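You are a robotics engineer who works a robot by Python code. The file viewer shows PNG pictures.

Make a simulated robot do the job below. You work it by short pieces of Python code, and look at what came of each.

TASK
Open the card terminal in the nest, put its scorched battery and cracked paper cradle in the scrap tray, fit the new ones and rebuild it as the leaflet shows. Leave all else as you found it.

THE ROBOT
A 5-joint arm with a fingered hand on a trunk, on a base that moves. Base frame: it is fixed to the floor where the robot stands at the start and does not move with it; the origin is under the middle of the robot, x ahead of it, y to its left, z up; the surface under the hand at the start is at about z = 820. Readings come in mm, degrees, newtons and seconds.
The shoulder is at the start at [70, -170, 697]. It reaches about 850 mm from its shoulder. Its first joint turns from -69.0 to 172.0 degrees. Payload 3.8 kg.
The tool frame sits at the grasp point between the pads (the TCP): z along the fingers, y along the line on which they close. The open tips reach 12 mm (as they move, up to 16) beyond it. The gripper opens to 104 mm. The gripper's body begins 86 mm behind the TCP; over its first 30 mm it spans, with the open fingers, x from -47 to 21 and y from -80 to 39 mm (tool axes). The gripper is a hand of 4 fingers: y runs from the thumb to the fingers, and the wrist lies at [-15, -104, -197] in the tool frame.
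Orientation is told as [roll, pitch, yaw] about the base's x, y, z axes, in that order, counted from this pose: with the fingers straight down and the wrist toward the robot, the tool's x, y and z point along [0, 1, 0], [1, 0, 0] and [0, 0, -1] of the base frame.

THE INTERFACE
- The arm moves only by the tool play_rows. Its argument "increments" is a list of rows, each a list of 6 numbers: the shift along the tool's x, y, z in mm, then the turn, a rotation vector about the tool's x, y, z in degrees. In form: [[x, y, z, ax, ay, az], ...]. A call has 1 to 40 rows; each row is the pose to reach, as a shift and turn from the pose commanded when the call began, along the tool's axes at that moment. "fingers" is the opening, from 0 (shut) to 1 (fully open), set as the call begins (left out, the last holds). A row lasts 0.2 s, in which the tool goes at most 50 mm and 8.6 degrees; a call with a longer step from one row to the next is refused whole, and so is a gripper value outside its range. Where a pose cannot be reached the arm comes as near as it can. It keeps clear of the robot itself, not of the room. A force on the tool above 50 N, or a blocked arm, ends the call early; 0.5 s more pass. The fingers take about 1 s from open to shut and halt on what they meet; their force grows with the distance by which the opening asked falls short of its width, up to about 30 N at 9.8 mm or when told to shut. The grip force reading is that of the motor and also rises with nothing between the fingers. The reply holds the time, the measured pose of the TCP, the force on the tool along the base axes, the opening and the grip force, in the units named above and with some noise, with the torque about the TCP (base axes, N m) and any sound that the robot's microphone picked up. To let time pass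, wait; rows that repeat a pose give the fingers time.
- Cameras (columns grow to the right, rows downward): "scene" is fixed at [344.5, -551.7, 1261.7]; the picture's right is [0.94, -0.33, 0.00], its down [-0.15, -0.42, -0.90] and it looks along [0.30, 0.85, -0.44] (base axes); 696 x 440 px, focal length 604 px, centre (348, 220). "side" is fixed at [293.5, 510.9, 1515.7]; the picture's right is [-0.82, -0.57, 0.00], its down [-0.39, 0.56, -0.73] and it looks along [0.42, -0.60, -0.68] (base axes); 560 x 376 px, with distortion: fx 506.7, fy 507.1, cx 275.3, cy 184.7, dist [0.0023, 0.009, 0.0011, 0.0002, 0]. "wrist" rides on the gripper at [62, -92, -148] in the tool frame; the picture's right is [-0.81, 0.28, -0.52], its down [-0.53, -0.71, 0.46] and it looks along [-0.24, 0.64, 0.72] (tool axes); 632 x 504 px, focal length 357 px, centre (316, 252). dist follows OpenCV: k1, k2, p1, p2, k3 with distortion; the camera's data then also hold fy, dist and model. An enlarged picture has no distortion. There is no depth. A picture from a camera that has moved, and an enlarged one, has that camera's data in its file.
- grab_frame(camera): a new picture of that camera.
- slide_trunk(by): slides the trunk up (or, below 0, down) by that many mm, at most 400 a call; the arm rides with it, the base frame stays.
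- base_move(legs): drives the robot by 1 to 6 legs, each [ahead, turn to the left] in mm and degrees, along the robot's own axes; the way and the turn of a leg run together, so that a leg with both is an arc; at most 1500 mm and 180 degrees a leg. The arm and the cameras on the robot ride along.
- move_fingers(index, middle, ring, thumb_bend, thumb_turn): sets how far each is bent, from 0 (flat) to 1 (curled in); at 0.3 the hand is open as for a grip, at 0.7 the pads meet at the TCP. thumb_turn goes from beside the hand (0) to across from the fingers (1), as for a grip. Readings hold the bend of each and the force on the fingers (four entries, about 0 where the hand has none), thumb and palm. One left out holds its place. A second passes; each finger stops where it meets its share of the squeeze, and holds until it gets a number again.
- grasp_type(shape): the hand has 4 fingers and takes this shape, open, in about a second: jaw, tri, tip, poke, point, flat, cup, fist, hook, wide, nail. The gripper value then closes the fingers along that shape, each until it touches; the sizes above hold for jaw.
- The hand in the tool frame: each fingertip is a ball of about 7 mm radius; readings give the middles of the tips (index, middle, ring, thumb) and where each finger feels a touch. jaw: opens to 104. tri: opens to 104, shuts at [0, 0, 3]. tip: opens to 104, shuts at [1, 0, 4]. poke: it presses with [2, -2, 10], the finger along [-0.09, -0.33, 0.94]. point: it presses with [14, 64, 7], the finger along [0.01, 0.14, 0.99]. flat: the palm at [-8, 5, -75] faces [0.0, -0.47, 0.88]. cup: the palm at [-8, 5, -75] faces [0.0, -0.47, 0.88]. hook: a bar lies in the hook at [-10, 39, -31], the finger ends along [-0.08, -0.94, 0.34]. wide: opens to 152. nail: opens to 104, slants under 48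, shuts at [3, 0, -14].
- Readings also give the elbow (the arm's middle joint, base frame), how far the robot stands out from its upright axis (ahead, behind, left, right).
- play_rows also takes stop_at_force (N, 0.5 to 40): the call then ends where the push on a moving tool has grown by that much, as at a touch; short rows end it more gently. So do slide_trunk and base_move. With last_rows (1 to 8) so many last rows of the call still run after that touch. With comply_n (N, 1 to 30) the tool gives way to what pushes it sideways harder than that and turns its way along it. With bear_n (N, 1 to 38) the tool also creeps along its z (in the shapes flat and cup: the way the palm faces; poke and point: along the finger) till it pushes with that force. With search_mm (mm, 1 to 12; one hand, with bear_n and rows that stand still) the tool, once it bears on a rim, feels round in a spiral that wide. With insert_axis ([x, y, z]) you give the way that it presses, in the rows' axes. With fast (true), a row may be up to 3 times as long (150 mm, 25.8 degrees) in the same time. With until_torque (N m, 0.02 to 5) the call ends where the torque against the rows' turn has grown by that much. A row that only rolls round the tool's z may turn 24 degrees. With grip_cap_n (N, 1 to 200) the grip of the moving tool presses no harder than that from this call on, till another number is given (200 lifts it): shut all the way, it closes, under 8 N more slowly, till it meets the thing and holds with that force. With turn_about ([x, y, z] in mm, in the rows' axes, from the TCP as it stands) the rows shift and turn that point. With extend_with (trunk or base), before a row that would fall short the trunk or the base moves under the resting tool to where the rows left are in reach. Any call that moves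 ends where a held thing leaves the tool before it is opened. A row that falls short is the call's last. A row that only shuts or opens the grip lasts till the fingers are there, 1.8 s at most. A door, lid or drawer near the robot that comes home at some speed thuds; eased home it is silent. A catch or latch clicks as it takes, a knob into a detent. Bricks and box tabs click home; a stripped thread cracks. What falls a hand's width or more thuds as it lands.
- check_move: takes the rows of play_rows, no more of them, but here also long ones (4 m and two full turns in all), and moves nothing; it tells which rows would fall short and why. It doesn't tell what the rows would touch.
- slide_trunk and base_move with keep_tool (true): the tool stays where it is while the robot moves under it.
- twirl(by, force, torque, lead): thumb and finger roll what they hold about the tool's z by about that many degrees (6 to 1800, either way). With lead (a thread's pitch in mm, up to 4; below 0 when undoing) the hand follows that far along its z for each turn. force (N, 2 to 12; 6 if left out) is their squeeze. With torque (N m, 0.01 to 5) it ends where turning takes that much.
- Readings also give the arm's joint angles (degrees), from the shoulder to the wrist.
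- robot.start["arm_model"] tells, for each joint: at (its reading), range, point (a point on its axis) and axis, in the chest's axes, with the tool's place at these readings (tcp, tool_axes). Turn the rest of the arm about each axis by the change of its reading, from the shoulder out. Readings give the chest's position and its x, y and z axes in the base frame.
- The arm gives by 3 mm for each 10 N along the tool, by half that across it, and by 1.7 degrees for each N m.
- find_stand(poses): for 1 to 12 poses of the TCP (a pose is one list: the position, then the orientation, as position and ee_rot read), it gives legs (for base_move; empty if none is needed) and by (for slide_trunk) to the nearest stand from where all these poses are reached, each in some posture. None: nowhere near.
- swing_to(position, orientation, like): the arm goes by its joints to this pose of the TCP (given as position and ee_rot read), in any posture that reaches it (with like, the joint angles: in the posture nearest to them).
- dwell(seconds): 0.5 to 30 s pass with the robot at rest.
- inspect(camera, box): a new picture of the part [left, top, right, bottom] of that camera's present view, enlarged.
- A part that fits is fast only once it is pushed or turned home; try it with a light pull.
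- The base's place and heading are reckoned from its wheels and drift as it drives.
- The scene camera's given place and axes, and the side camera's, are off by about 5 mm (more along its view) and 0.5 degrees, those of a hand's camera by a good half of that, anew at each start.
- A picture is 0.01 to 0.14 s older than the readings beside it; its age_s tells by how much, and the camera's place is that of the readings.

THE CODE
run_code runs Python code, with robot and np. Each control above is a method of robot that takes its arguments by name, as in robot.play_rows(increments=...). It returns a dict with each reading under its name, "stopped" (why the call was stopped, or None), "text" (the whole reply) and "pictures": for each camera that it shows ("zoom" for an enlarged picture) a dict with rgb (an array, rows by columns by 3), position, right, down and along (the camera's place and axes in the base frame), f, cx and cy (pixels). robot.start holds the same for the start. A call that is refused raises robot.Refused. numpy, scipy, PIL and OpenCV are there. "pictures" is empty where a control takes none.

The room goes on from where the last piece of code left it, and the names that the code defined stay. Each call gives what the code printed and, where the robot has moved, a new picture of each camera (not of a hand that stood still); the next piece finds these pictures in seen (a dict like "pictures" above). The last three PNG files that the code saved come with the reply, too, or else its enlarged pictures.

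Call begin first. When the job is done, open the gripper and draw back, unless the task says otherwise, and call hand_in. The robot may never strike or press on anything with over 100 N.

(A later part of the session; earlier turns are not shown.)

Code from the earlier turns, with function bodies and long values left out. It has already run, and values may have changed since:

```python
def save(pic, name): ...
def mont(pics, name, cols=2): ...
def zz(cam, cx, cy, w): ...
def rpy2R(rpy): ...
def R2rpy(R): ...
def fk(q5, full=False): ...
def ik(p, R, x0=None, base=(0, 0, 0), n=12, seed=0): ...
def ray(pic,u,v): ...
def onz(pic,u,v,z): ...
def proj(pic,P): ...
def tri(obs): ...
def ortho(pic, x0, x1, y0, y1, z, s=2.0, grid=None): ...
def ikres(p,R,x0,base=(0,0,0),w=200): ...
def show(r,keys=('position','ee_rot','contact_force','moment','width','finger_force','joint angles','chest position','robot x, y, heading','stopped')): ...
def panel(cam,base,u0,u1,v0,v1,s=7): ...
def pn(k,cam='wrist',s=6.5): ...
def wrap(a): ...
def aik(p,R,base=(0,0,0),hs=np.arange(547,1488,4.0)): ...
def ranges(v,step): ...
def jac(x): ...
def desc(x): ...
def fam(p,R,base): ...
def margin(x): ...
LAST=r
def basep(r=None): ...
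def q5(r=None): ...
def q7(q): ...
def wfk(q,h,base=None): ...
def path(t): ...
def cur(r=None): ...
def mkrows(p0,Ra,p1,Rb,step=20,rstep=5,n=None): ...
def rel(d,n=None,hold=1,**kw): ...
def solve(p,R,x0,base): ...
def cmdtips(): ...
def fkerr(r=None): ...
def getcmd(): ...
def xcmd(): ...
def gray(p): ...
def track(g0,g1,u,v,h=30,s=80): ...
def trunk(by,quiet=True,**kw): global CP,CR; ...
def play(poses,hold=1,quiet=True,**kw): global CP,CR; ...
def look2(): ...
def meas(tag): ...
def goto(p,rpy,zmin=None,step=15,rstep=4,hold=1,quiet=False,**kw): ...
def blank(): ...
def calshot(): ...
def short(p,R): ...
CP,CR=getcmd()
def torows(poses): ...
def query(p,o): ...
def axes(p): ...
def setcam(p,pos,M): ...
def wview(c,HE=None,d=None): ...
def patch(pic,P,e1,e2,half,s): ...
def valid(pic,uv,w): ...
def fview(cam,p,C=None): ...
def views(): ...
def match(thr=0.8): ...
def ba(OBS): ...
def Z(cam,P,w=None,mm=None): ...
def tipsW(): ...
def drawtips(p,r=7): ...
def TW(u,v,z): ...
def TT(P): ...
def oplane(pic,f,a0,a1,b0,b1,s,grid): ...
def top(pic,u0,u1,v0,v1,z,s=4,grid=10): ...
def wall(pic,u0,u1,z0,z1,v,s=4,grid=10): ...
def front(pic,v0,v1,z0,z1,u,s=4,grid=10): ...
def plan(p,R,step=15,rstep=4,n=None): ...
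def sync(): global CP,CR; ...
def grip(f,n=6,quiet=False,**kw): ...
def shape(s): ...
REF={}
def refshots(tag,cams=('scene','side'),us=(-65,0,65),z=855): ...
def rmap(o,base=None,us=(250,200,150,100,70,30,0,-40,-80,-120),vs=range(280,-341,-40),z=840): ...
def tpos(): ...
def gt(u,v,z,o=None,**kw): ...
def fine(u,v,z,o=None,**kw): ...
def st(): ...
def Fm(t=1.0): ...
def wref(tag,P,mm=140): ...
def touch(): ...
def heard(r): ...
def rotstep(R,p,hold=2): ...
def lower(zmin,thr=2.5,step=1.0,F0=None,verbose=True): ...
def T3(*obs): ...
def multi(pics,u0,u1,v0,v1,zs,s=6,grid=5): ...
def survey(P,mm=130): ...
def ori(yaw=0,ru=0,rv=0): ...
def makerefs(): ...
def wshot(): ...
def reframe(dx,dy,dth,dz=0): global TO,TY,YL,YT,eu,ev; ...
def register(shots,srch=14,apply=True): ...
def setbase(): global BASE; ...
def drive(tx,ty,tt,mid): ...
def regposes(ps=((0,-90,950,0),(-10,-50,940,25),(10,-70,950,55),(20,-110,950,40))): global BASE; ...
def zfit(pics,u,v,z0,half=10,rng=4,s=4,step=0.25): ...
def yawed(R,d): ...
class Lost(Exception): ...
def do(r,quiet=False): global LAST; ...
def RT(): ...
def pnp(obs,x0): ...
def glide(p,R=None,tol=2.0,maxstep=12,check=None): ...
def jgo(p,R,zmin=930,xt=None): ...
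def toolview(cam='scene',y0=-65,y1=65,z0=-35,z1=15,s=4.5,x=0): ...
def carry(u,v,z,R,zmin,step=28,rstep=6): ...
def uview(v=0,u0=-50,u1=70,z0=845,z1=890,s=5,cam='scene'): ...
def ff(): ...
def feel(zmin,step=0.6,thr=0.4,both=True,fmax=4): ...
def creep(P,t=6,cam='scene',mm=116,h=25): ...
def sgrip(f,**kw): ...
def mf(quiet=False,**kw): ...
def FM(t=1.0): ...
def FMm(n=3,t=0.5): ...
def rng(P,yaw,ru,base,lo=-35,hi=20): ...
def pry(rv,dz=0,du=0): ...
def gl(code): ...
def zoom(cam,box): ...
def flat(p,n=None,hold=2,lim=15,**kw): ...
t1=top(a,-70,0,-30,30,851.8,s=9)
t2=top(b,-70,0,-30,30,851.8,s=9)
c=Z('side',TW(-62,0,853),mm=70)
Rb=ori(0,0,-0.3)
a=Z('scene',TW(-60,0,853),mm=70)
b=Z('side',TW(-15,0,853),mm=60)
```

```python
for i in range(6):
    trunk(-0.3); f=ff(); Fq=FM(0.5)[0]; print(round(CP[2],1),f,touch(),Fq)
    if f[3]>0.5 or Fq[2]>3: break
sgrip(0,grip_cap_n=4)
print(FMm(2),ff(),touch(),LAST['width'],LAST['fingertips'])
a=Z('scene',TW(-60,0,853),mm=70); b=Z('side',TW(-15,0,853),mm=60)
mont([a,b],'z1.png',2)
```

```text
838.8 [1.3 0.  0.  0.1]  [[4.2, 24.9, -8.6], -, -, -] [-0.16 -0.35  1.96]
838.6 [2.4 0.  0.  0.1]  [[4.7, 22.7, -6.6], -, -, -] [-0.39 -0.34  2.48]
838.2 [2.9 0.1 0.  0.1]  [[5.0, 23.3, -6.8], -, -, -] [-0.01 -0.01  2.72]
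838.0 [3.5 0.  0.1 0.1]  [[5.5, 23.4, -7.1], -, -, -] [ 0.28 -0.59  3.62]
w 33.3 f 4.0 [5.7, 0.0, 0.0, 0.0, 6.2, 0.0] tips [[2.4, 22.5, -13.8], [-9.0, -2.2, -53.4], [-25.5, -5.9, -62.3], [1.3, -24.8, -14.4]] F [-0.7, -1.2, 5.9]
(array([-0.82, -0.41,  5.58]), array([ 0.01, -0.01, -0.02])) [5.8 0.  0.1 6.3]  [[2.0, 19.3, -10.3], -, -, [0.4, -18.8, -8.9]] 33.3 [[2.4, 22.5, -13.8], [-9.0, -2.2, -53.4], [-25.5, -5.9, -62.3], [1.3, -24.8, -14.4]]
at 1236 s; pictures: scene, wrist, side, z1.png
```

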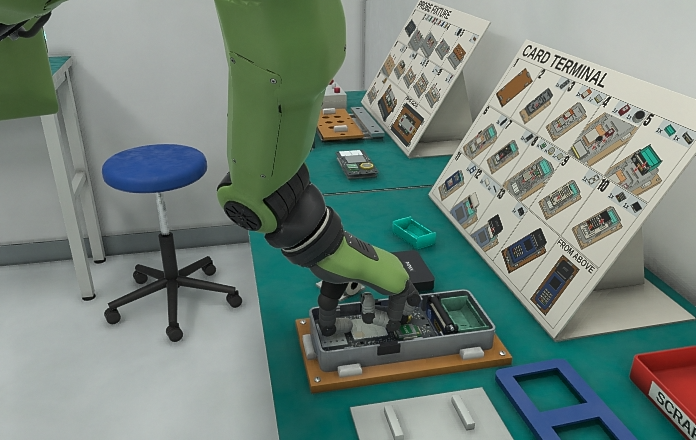

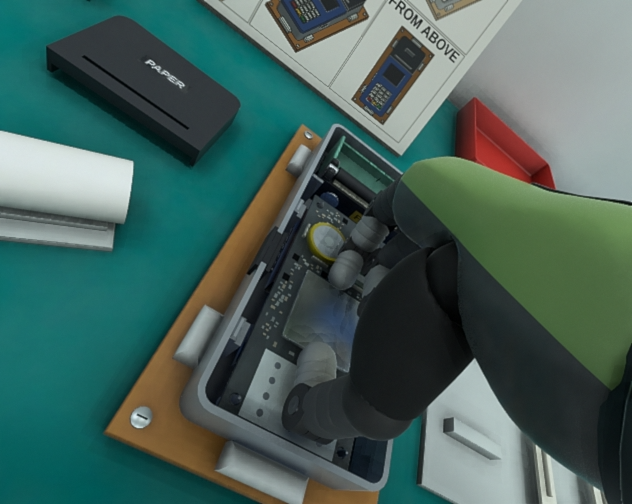

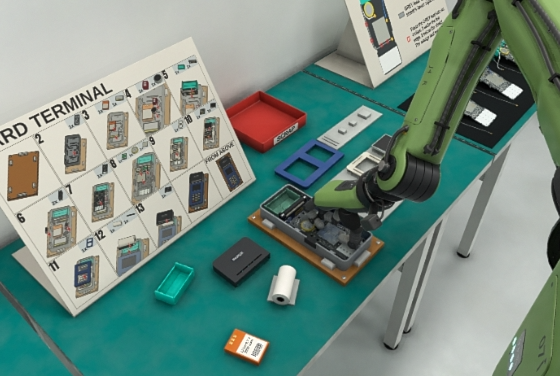

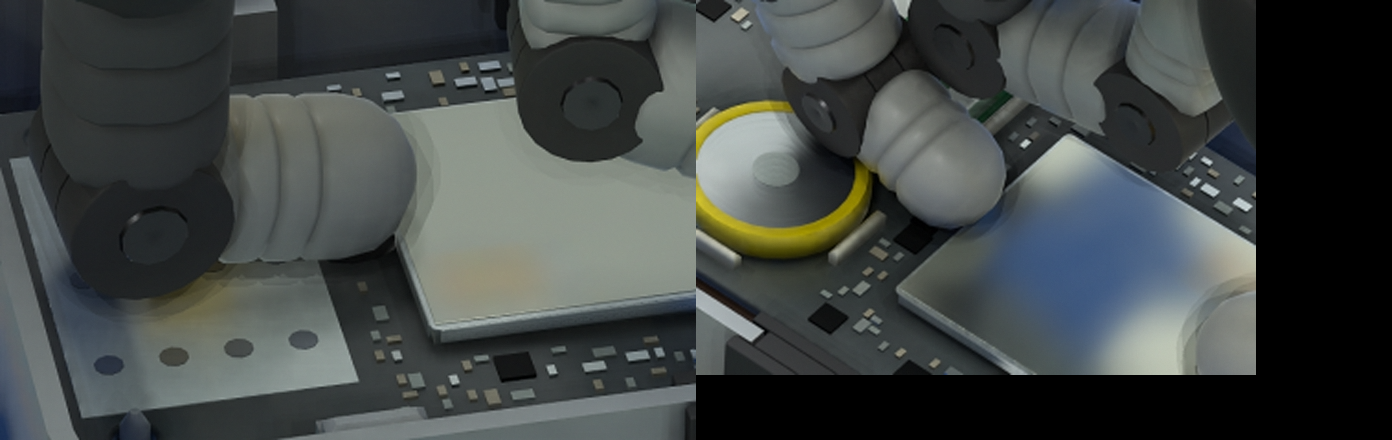

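```python
try:
    for i in range(8):
        trunk(0.7); h_=heard(LAST); Fq=FMm(2)[0]; print(round(CP[2],1),Fq,ff(),LAST['width'],touch(),h_)
        if h_ or Fq[2]<-2.2: break
except Lost as e: print('LOST',e)
a=Z('scene',TW(-30,0,853),mm=150); b=Z('side',TW(-30,0,853),mm=150)
mont([a,b],'z1.png',2)
```

```text
838.6 [-0.57 -0.57  5.65] [5.9 0.  0.  6.2] 33.3  [[1.6, 19.7, -10.4], -, -, [0.5, -19.1, -9.1]] []
839.4 [-0.04 -0.84  3.  ] [4.5 0.  0.  4.3] 32.6  [[1.0, 19.1, -8.8], -, -, [-0.8, -19.4, -7.8]] []
840.1 [0.   0.12 1.74] [4.8 0.  0.  3.7] 32.6  [[-0.5, 19.2, -9.3], -, -, [-0.8, -18.8, -7.2]] []
840.8 [ 0.26 -0.14 -0.06] [4.6 0.  0.1 3.3] 32.4  [[0.3, 18.7, -8.3], -, -, [-1.1, -18.8, -8.3]] []
841.5 [-0.3   0.08 -0.13] [4.1 0.  0.  3.5] 32.4  [[0.2, 18.1, -8.7], -, -, [0.1, -18.7, -7.8]] []
842.2 [ 0.06  0.1  -0.46] [4.1 0.  0.  3.4] 32.4  [[0.1, 18.8, -8.5], -, -, [-0.3, -19.3, -7.6]] []
842.9 [-0.34  0.12 -0.41] [4.3 0.  0.  3.9] 32.3  [[-1.3, 18.4, -8.2], -, -, [0.1, -19.4, -7.7]] []
843.6 [-0.45  0.2  -0.56] [4.2 0.1 0.  4. ] 32.3  [[-0.5, 19.0, -7.5], -, -, [0.5, -19.2, -8.2]] []
at 1249 s; pictures: scene, wrist, side, z1.png
```

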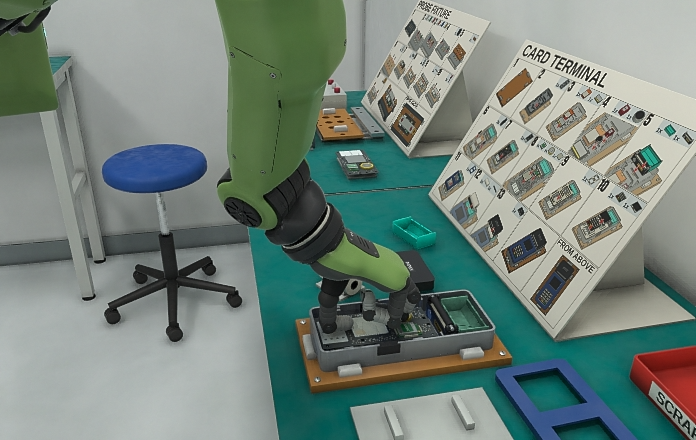

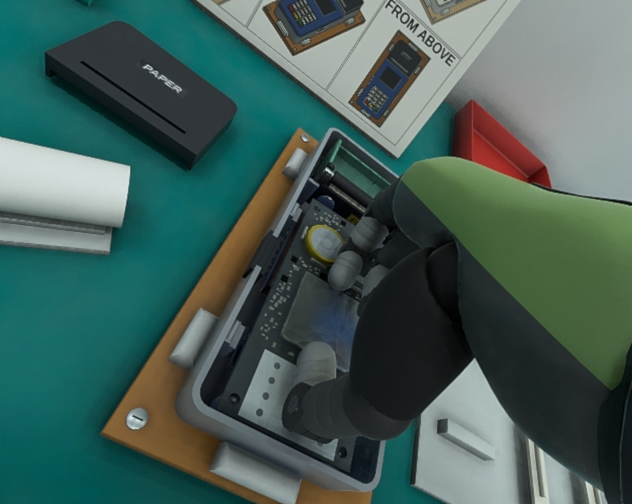

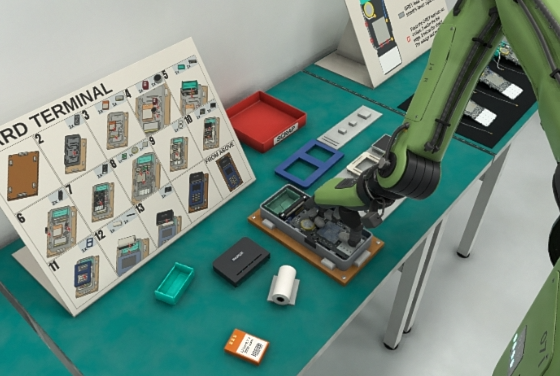

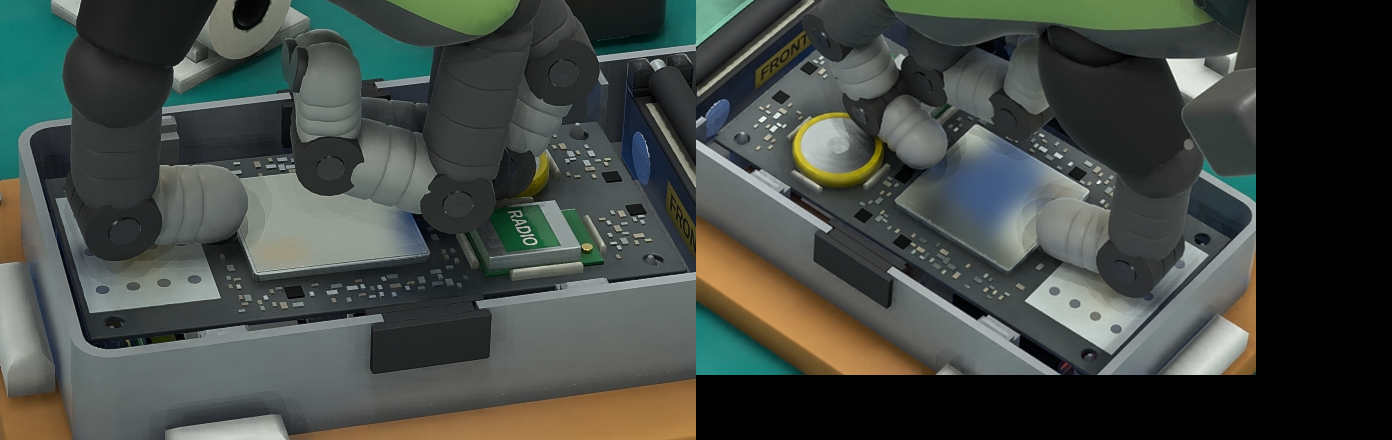

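```python
BSEAT=(TT(CP).copy(),CR.copy())
try:
    for dz in (2,2,3,3,4,6):
        trunk(dz); h_=heard(LAST); Fq=FMm(2)[0]; print(round(CP[2],1),Fq,ff(),LAST['width'],touch(),h_)
        if h_ or Fq[2]<-1.5: break
except Lost as e: print('LOST',e)
a=Z('scene',TW(-30,0,865),mm=170); b=Z('side',TW(-30,0,865),mm=170)
mont([a,b],'z1.png',2)
```

```text
845.6 [-0.34 -0.19 -0.48] [3.8 0.  0.1 3.9] 31.8  [[-1.6, 19.1, -8.0], -, -, [0.4, -18.8, -7.3]] []
847.6 [-0.22 -0.1  -0.41] [3.8 0.  0.1 3.8] 31.8  [[-1.6, 18.5, -8.5], -, -, [0.7, -19.5, -8.0]] []
850.6 [ 0.15 -0.04 -0.48] [4.1 0.  0.  3.4] 31.8  [[-1.9, 19.3, -8.5], -, -, [1.1, -19.6, -7.6]] []
853.6 [ 0.14  0.1  -0.23] [4.  0.  0.  3.4] 31.8  [[-1.8, 18.2, -8.0], -, -, [1.7, -18.5, -8.6]] []
857.6 [-0.05 -0.01 -0.76] [4.  0.  0.1 3.5] 31.8  [[-1.8, 18.8, -8.1], -, -, [0.6, -18.4, -8.0]] []
863.6 [ 0.06 -0.16 -0.42] [3.9 0.  0.1 3.6] 31.8  [[-2.1, 18.9, -7.8], -, -, [1.5, -18.5, -7.8]] []
at 1259 s; pictures: scene, wrist, side, z1.png
```

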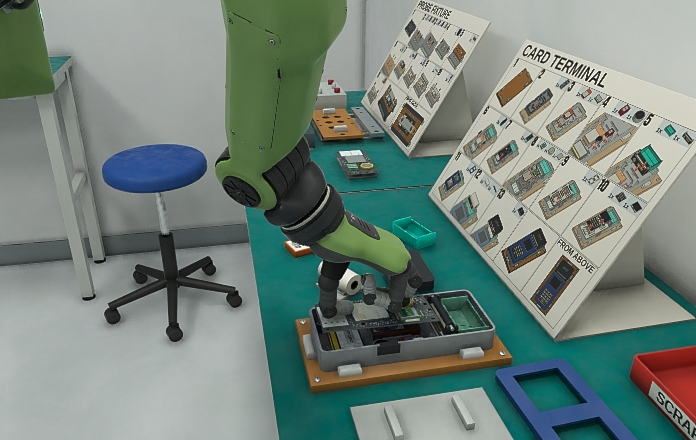

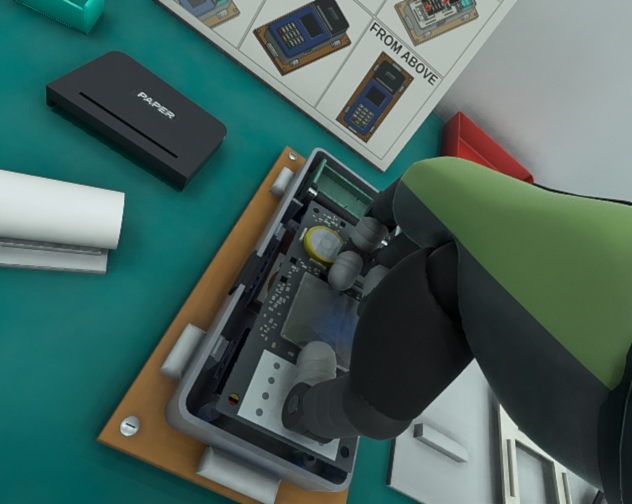

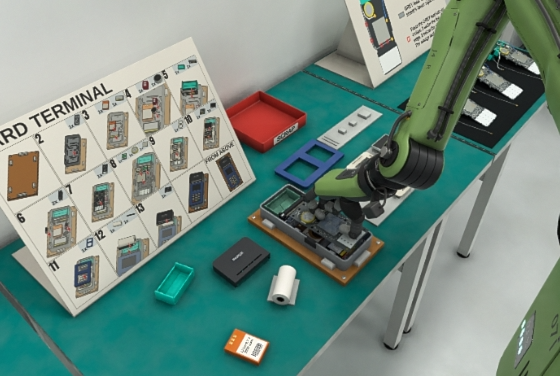

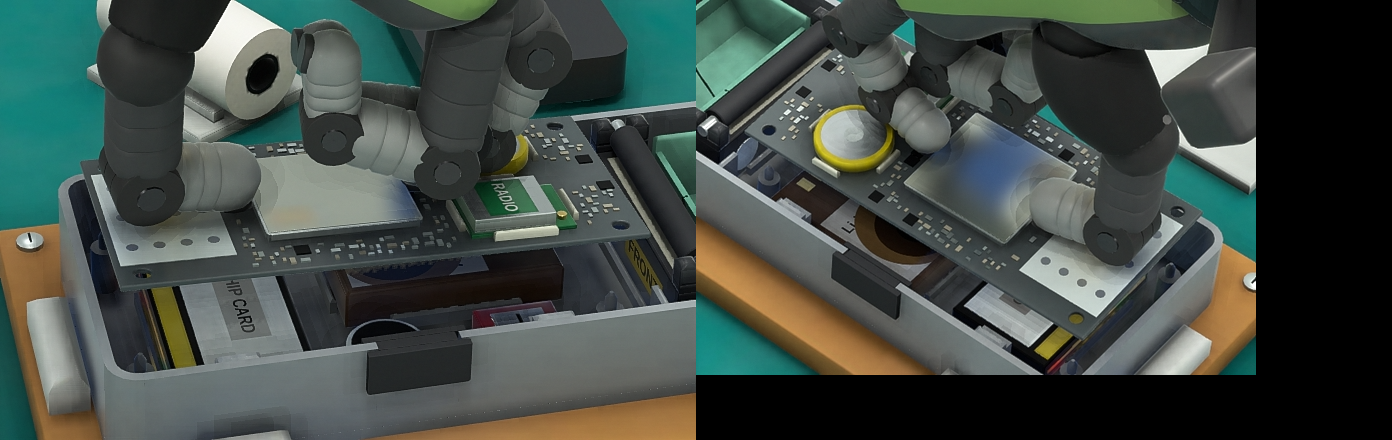

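```python
trunk(4)
carry(-13.4,-124.7,866,Rb,862,step=14)
fine(-13.4,-124.7,836,Rb,zmin=834)
print(ff(),touch())
trunk(830-CP[2]); F0=FMm(3)[0]; print(F0)
for i in range(9):
    trunk(-0.6); Fq=FMm(2)[0]-F0
    print(round(CP[2],1),Fq,ff(),LAST['width'])
    if Fq[2]>1.0: break
a=Z('side',TW(-5,-124,836),mm=170)
mont([a],'z1.png',1)
```

```text
carried in 5.1 s  [[-1.8, 19.7, -7.0], -, -, [0.8, -19.7, -8.4]] 31.8
T cmd [ -13.4  -124.64  836.18] [-0.02 -0.27 -6.25] read [ -13.31 -125.48  836.5 ] [0.0, -0.4, -6.4] F [0.0, 0.5, -0.4] w 31.8 
[3.8 0.  0.  3.2]  [[-2.3, 18.8, -8.5], -, -, [0.2, -17.8, -7.9]]
[ 0.16 -0.09 -0.54]
829.4 [-0.22  0.08  0.66] [7.3 0.1 0.  3.6] 31.8
828.8 [-0.2   0.07  0.76] [7.4 0.  0.  3.5] 31.8
828.2 [-0.47 -0.1   0.86] [8.9 0.  0.1 3.8] 32.2
827.6 [0.06 0.03 0.88] [8.9 0.  0.1 3.9] 32.2
827.0 [-0.84 -0.31  3.42] [9.2 0.1 0.  5. ] 32.5
at 1277 s; pictures: scene, wrist, side, z1.png
```

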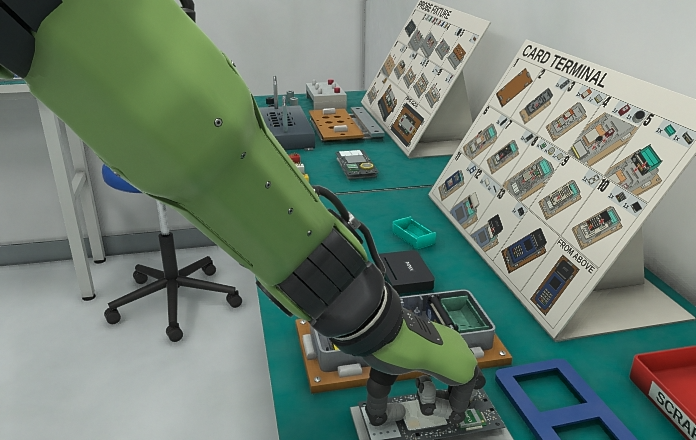

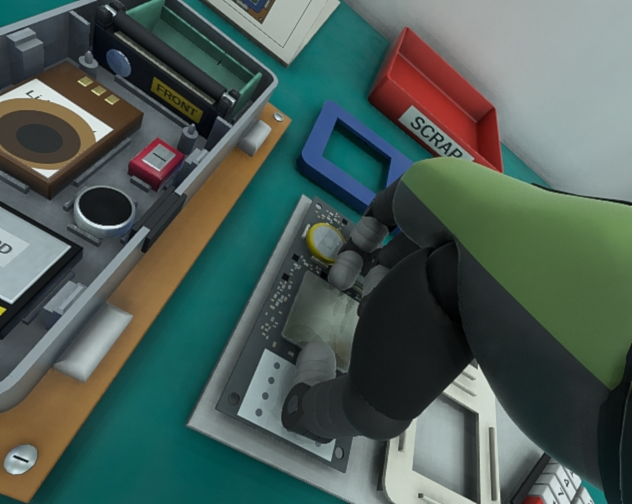

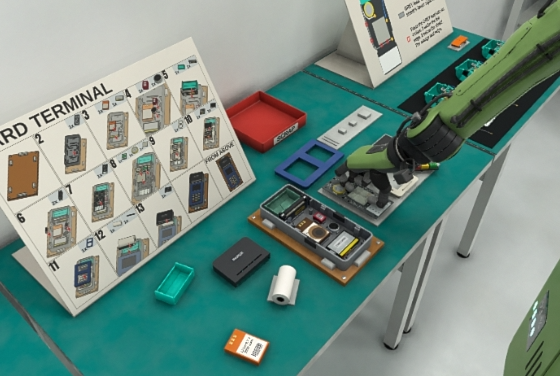

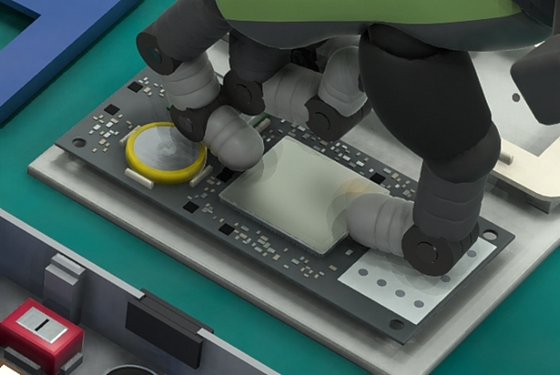

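```python
trunk(0.7)
BDPARK=(TT(CP).copy(),CR.copy()); print(BDPARK[0])
sgrip(0.35); print(ff())
trunk(6); print(ff()); trunk(64)
REF['bdpark']=Z('side',TW(-5,-124,836),mm=170)
gt(-10,-95,925,ori(0),zmin=890)
w=Z('wrist',TW(-10,0,840),mm=150)
b=Z('side',TW(-10,0,842),mm=150)
t1=top(w,-100,65,-50,50,844,s=7); 
mont([w,b],'z1.png',2); mont([t1],'z2.png',1); mont([REF['bdpark']],'z3.png',1)
```

```text
[ -13.4  -124.64  827.7 ]
w 36.0 f 0.1 [0.1, 0.1, 0.1, 0.1, 0.0, 0.0] tips [[2.3, 25.6, -14.1], [-9.5, -2.4, -50.0], [-25.0, -6.4, -57.9], [2.0, -26.5, -14.3]] F [0.3, -0.2, 0.1]
[0.1 0.1 0.1 0. ]
[0.1 0.1 0.  0. ]
at 1283 s; pictures: scene, wrist, side, z1.png, z2.png, z3.png
```

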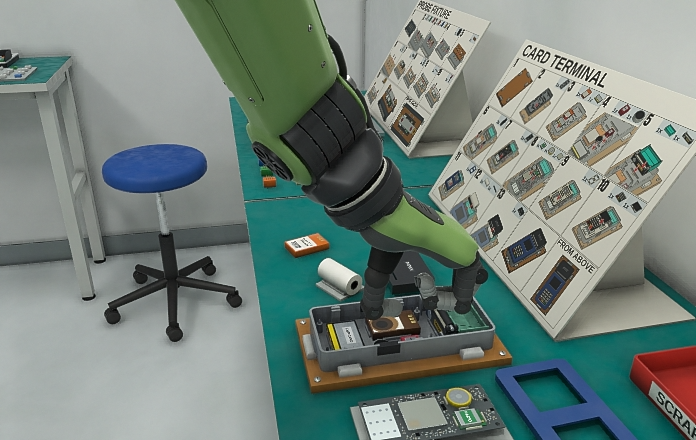

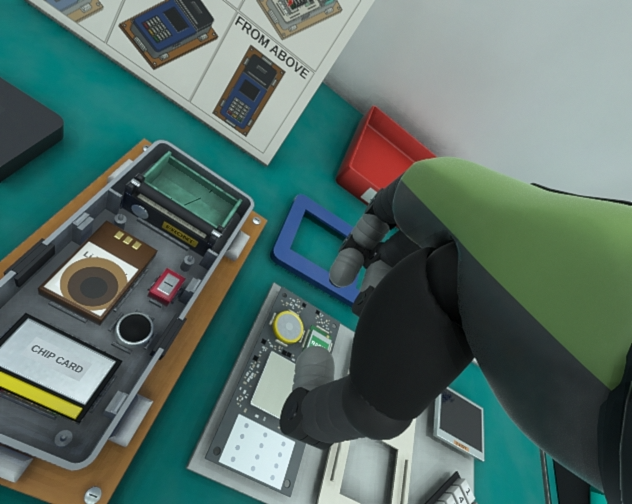

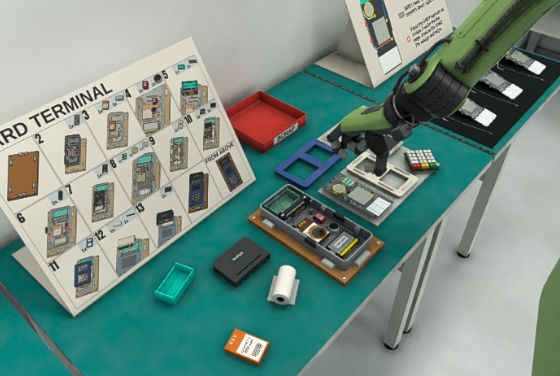

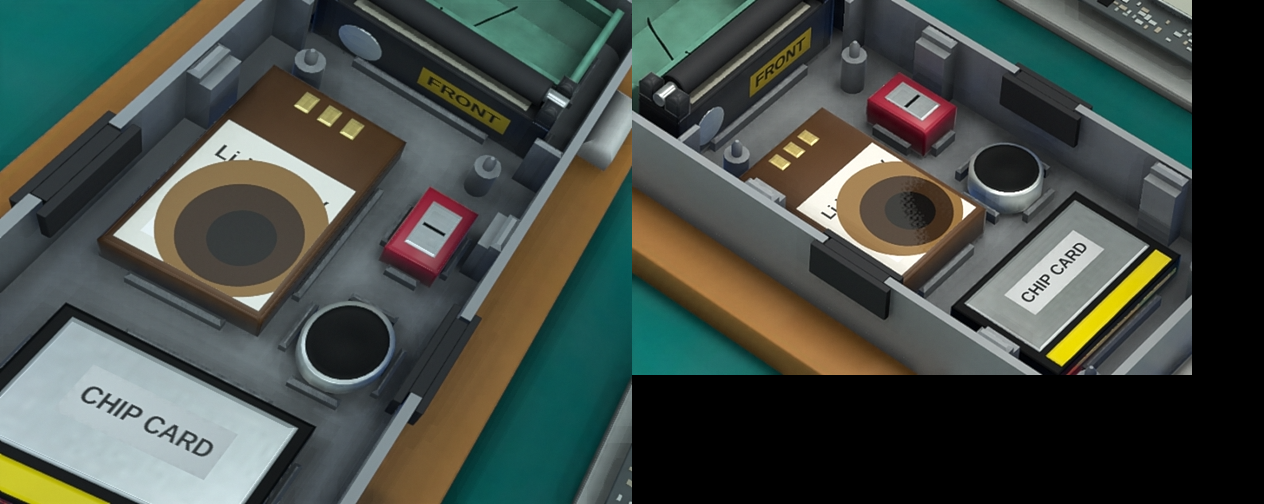

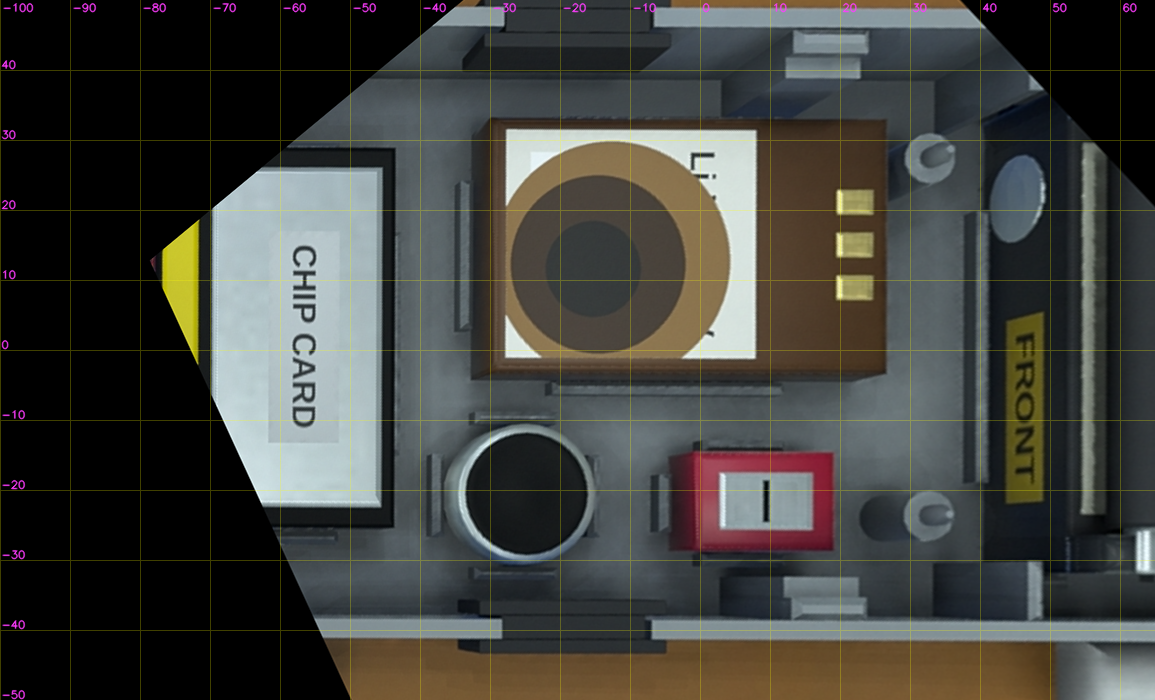

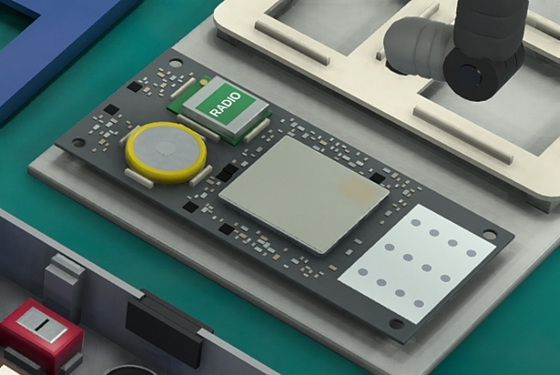

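```python
REF['bat']={'w':w,'b':b}
for nm,pa,pb in [('bat RR',(406,143),(191,107)),('bat FR',(259,320),(354,208)),('bat FL',(97,238),(273,282)),('reader L',(66,302),(319,299)),('reader R',(315,427),(443,190)),('pin L',(312,50),(103,143)),('pin R',(491,159),(222,43)),('red RL',(431,186),(234,99)),('red RR',(478,215),(268,73)),('spk',(349,342),(374,167))]:
    print(nm,T3((w,*pa),(b,*pb)))
t1=top(w,-60,60,-45,45,845,s=5); t2=top(b,-60,60,-45,45,845,s=5); t3=top(w,-60,60,-45,45,837.5,s=5); t4=top(b,-60,60,-45,45,837.5,s=5)
mont([t1,t2,t3,t4],'z1.png',2)
```

```text
bat RR (array([ 24.3,  -3.7, 847. ]), array([0.4, 0.4]))
bat FR (array([-31.3,  -2.9, 847.8]), array([0.6, 0.6]))
bat FL (array([-31.6,  32. , 848.5]), array([0.5, 0.5]))
reader L (array([-44.3,  28.1, 847.6]), array([0.1, 0.1]))
reader R (array([-44.6, -25.2, 846. ]), array([0.2, 0.2]))
pin L (array([ 30.2,  26.7, 852.7]), array([0.4, 0.4]))
pin R (array([ 29.6, -23.4, 853.2]), array([0.2, 0.2]))
red RL (array([ 18.1, -14.8, 845.7]), array([0.3, 0.3]))
red RR (array([ 17.3, -28.5, 846.1]), array([0.5, 0.5]))
spk (array([-25.3, -20.7, 844.8]), array([0.2, 0.2]))
at 1283 s; pictures: z1.png
```

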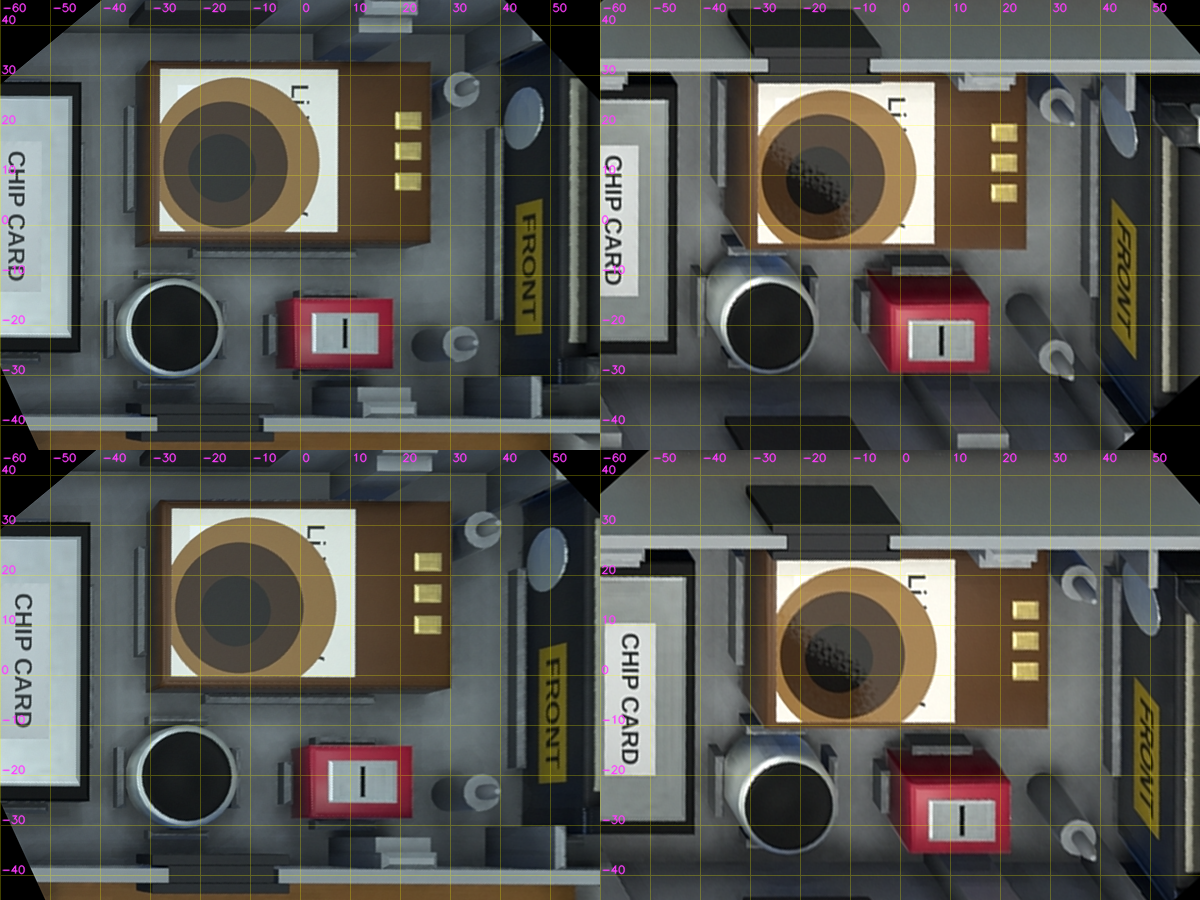

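```python
shape('tip'); grip(0.53,grip_cap_n=4)
gt(-3.6,12,895,ori(0),zmin=890)
fine(-3.6,12,882,ori(0),zmin=880)
a=Z('scene',TW(0,13,872),mm=140); b=Z('side',TW(0,13,872),mm=140)
print(LAST['fingertips'],LAST['bend'])
t1=wall(a,-70,70,835,925,13,s=6,grid=5)
mont([t1],'z1.png',1); mont([a,b],'z2.png',2)
```

```text
w 55.8 f 0.0 [0.0, 0.1, 0.0, 0.1, 0.0, 0.0] tips [[0.6, 34.5, 4.4], [-9.0, -3.5, -46.7], [-24.9, -7.6, -55.5], [0.4, -35.5, 3.1]] F [0.5, 0.4, -0.8]
T cmd [ -3.71  11.91 881.76] [-0.02  0.07 -6.3 ] read [ -4.72  12.38 880.8 ] [0.1, 0.1, -6.3] F [-0.5, -0.1, 0.4] w 55.8 
[[0.6, 34.5, 4.4], [-9.0, -3.5, -46.7], [-24.9, -7.6, -55.5], [0.4, -35.5, 3.1]] [0.48, 0.93, 0.95, 0.48, 1.0]
at 1291 s; pictures: scene, wrist, side, z1.png, z2.png
```

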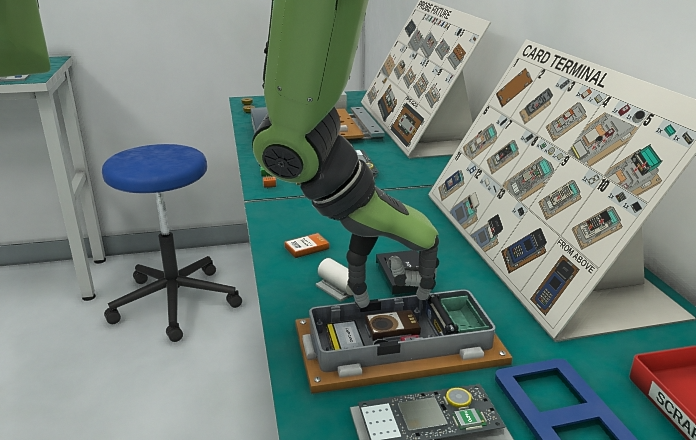

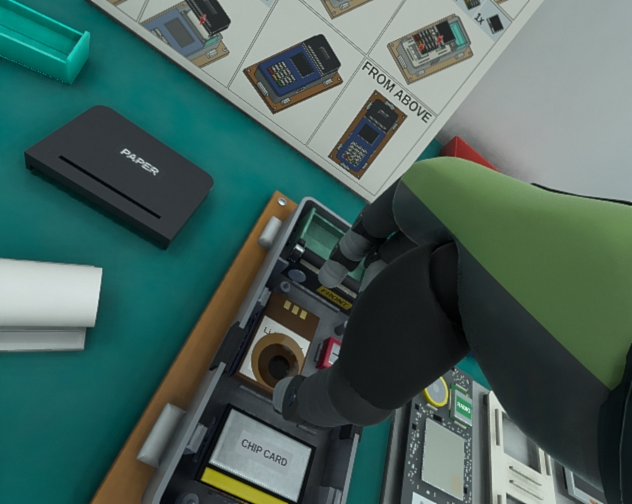

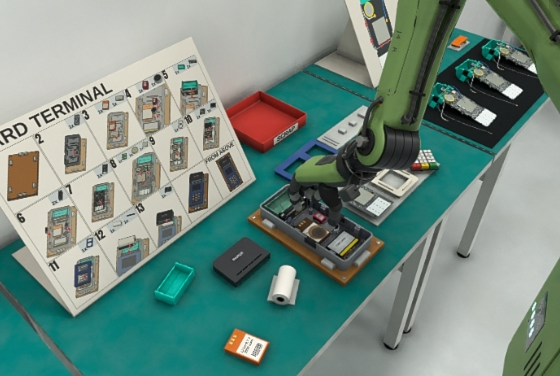

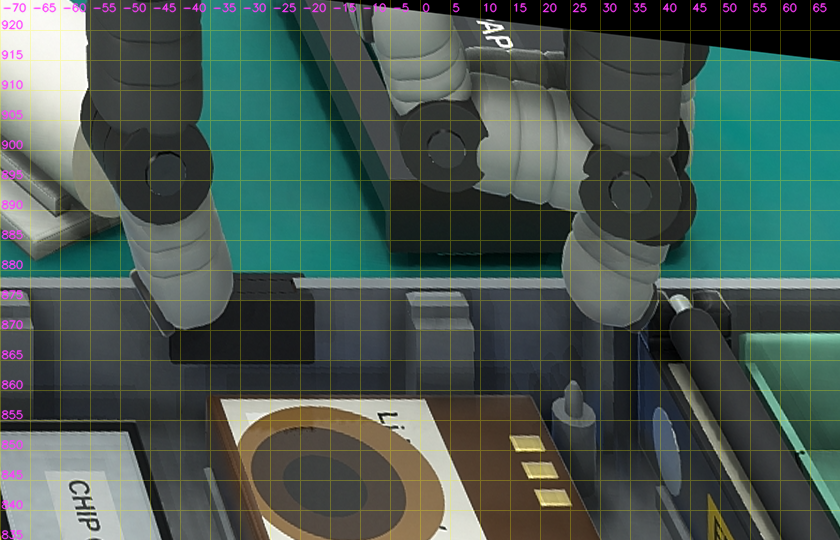

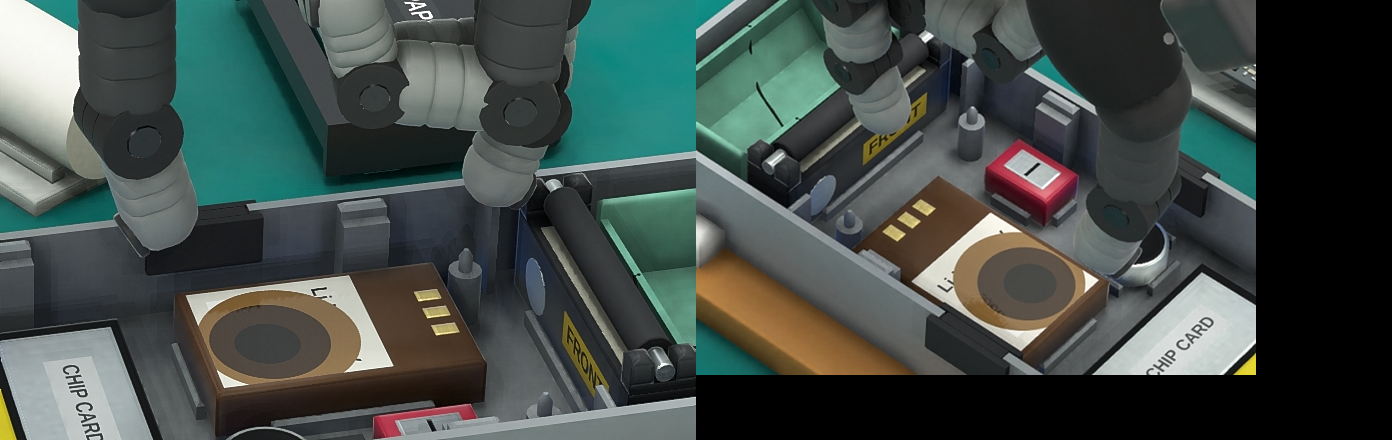

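```python
for nm,pa,pb in [('bat RR',(486,363),(243,177)),('bat FR',(219,400),(411,285)),('bat FL',(180,293),(325,360)),('gold mid',(436,312),(212,220)),('gold R',(446,329),(226,207)),('gold L',(427,295),(198,233))]:
    print(nm,T3((a,*pa),(b,*pb)))
a2=Z('scene',TW(-15,10,846),mm=110); b2=Z('side',TW(-15,10,846),mm=110)
t1=top(a2,-60,45,-10,45,846.3,s=6,grid=5); t2=top(b2,-60,45,-10,45,846.3,s=6,grid=5)
mont([t1,t2],'z1.png',2)
```

```text
bat RR (array([ 24.7,  -4.3, 845.5]), array([0.2, 0.2]))
bat FR (array([-30.7,  -3.9, 844.6]), array([0.2, 0.2]))
bat FL (array([-30.2,  31.2, 845.8]), array([0.4, 0.4]))
gold mid (array([ 20.2,  13.7, 846.2]), array([0.1, 0.1]))
gold R (array([ 20.4,   7.7, 846.2]), array([0.1, 0.1]))
gold L (array([ 20. ,  19.6, 846.3]), array([0., 0.]))
at 1291 s; pictures: z1.png
```

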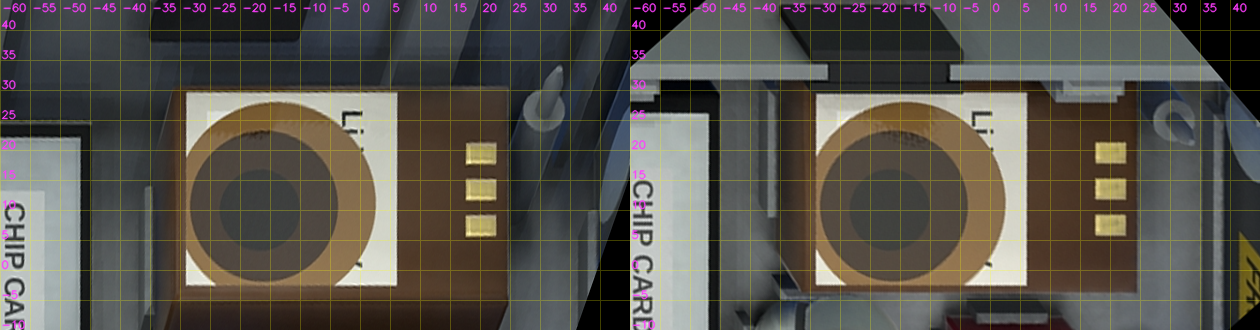

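```python
grip(0.515,grip_cap_n=4)
Rt=ori(0,0,-1)
fine(-2.9,13,862,Rt,zmin=860)
for z_ in (857,854,852.5,851,850,849,848.2,847.5,846.9):
    trunk(z_-CP[2]); f=ff(); Fq=FM(0.5)[0]; print(round(CP[2],1),f,touch(),Fq)
    if max(f)>4 or Fq[2]>4: break
a=Z('scene',TW(-3,13,852),mm=110); b=Z('side',TW(-3,13,852),mm=110)
t1=wall(a,-55,55,830,880,13,s=8,grid=5)
mont([t1],'z1.png',1); mont([a,b],'z2.png',2)
```

```text
w 52.0 f 0.1 [0.0, 0.0, 0.1, 0.0, 0.0, 0.0] tips [[-1.1, 32.1, 4.4], [-8.8, -3.8, -46.8], [-24.9, -7.6, -55.5], [0.3, -34.4, 3.3]] F [-0.4, 0.0, 0.6]
T cmd [ -3.39  12.65 861.94] [-0.   -0.99 -6.28] read [ -3.44  12.62 863.2 ] [-0.1, -0.8, -6.3] F [-0.4, 0.8, 0.9] w 52.0 
857.0 [0. 0. 0. 0.] - [0.18 0.26 0.22]
854.0 [0.  0.  0.  0.1] - [-0.36 -0.09 -0.04]
852.5 [0.  0.1 0.1 0. ] - [0.19 0.06 0.02]
851.0 [0.  0.  0.  0.3]  [-, -, -, [-0.4, -28.3, 7.4]] [-0.14  0.12  0.43]
850.0 [0.2 0.1 0.  1.8]  [[0.6, 28.2, 7.5], -, -, [2.7, -36.9, 7.4]] [ 0.99 -0.2   2.27]
849.0 [0.2 0.  0.1 4.4]  [-, -, -, [2.1, -37.1, 5.7]] [ 1.45 -0.39  4.74]
at 1302 s; pictures: scene, wrist, side, z1.png, z2.png
```

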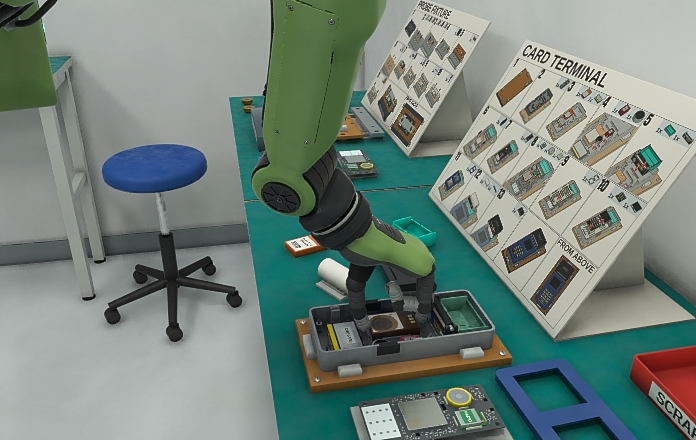

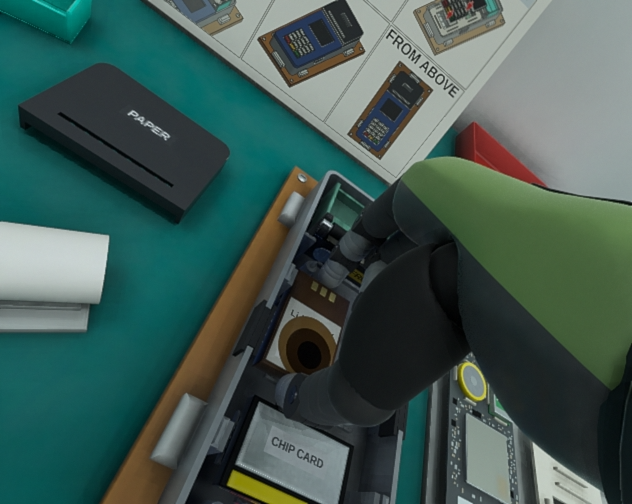

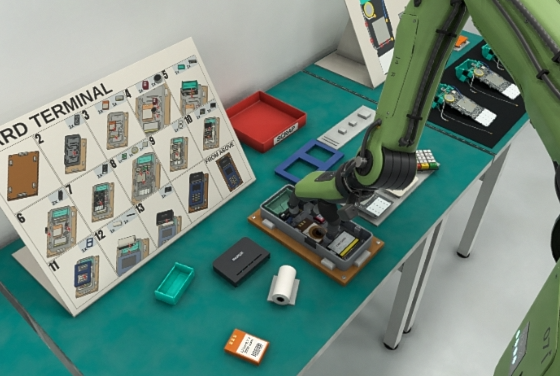

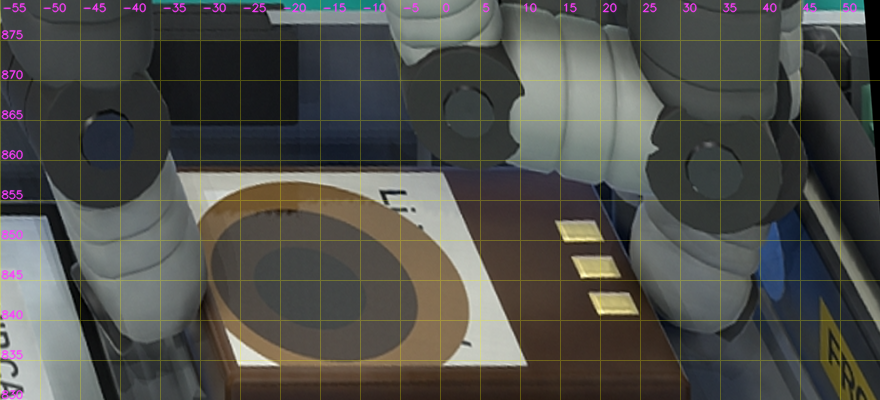

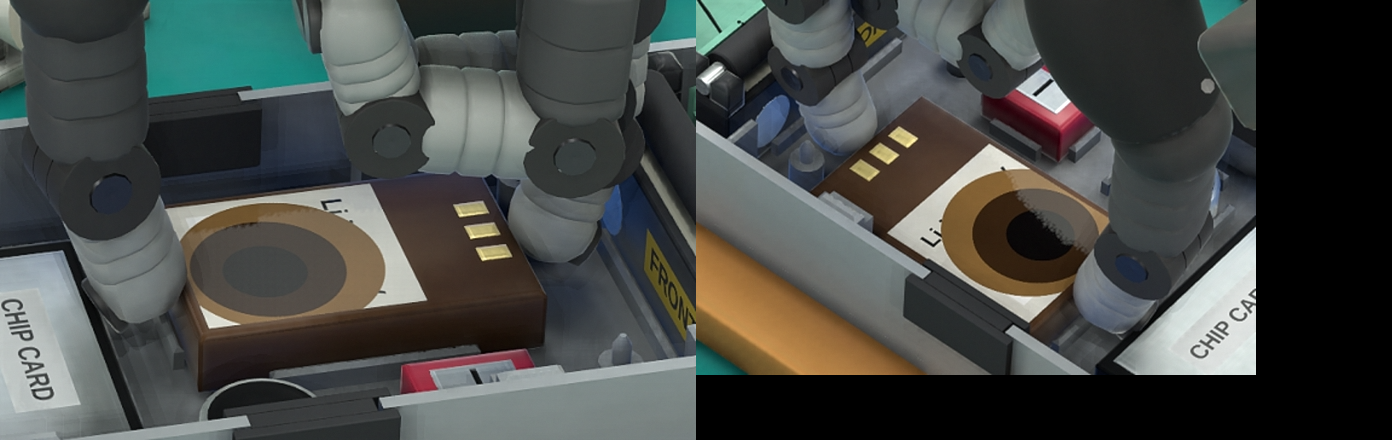

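```python
trunk(1.0)
p_=TT(CP); rotstep(Rt,TW(p_[0]+1.4,13,850)); print(ff(),touch())
for z_ in (849.2,848.5,847.8,847.2,846.7):
    trunk(z_-CP[2]); f=ff(); Fq=FM(0.5)[0]; print(round(CP[2],1),f,touch(),Fq)
    if max(f)>4 or Fq[2]>4.5: break
a=Z('scene',TW(-3,13,852),mm=110); b=Z('side',TW(-3,13,852),mm=110)
t1=wall(a,-55,55,830,880,13,s=8,grid=5)
mont([t1],'z1.png',1); mont([a,b],'z2.png',2)
```

```text
[0.  0.  0.  6.5]  [-, -, -, [2.2, -37.7, 5.5]]
849.2 [0.  0.  0.1 8.3]  [-, -, -, [2.1, -37.1, 5.6]] [ 0.92 -0.74  3.82]
at 1308 s; pictures: scene, wrist, side, z1.png, z2.png
```

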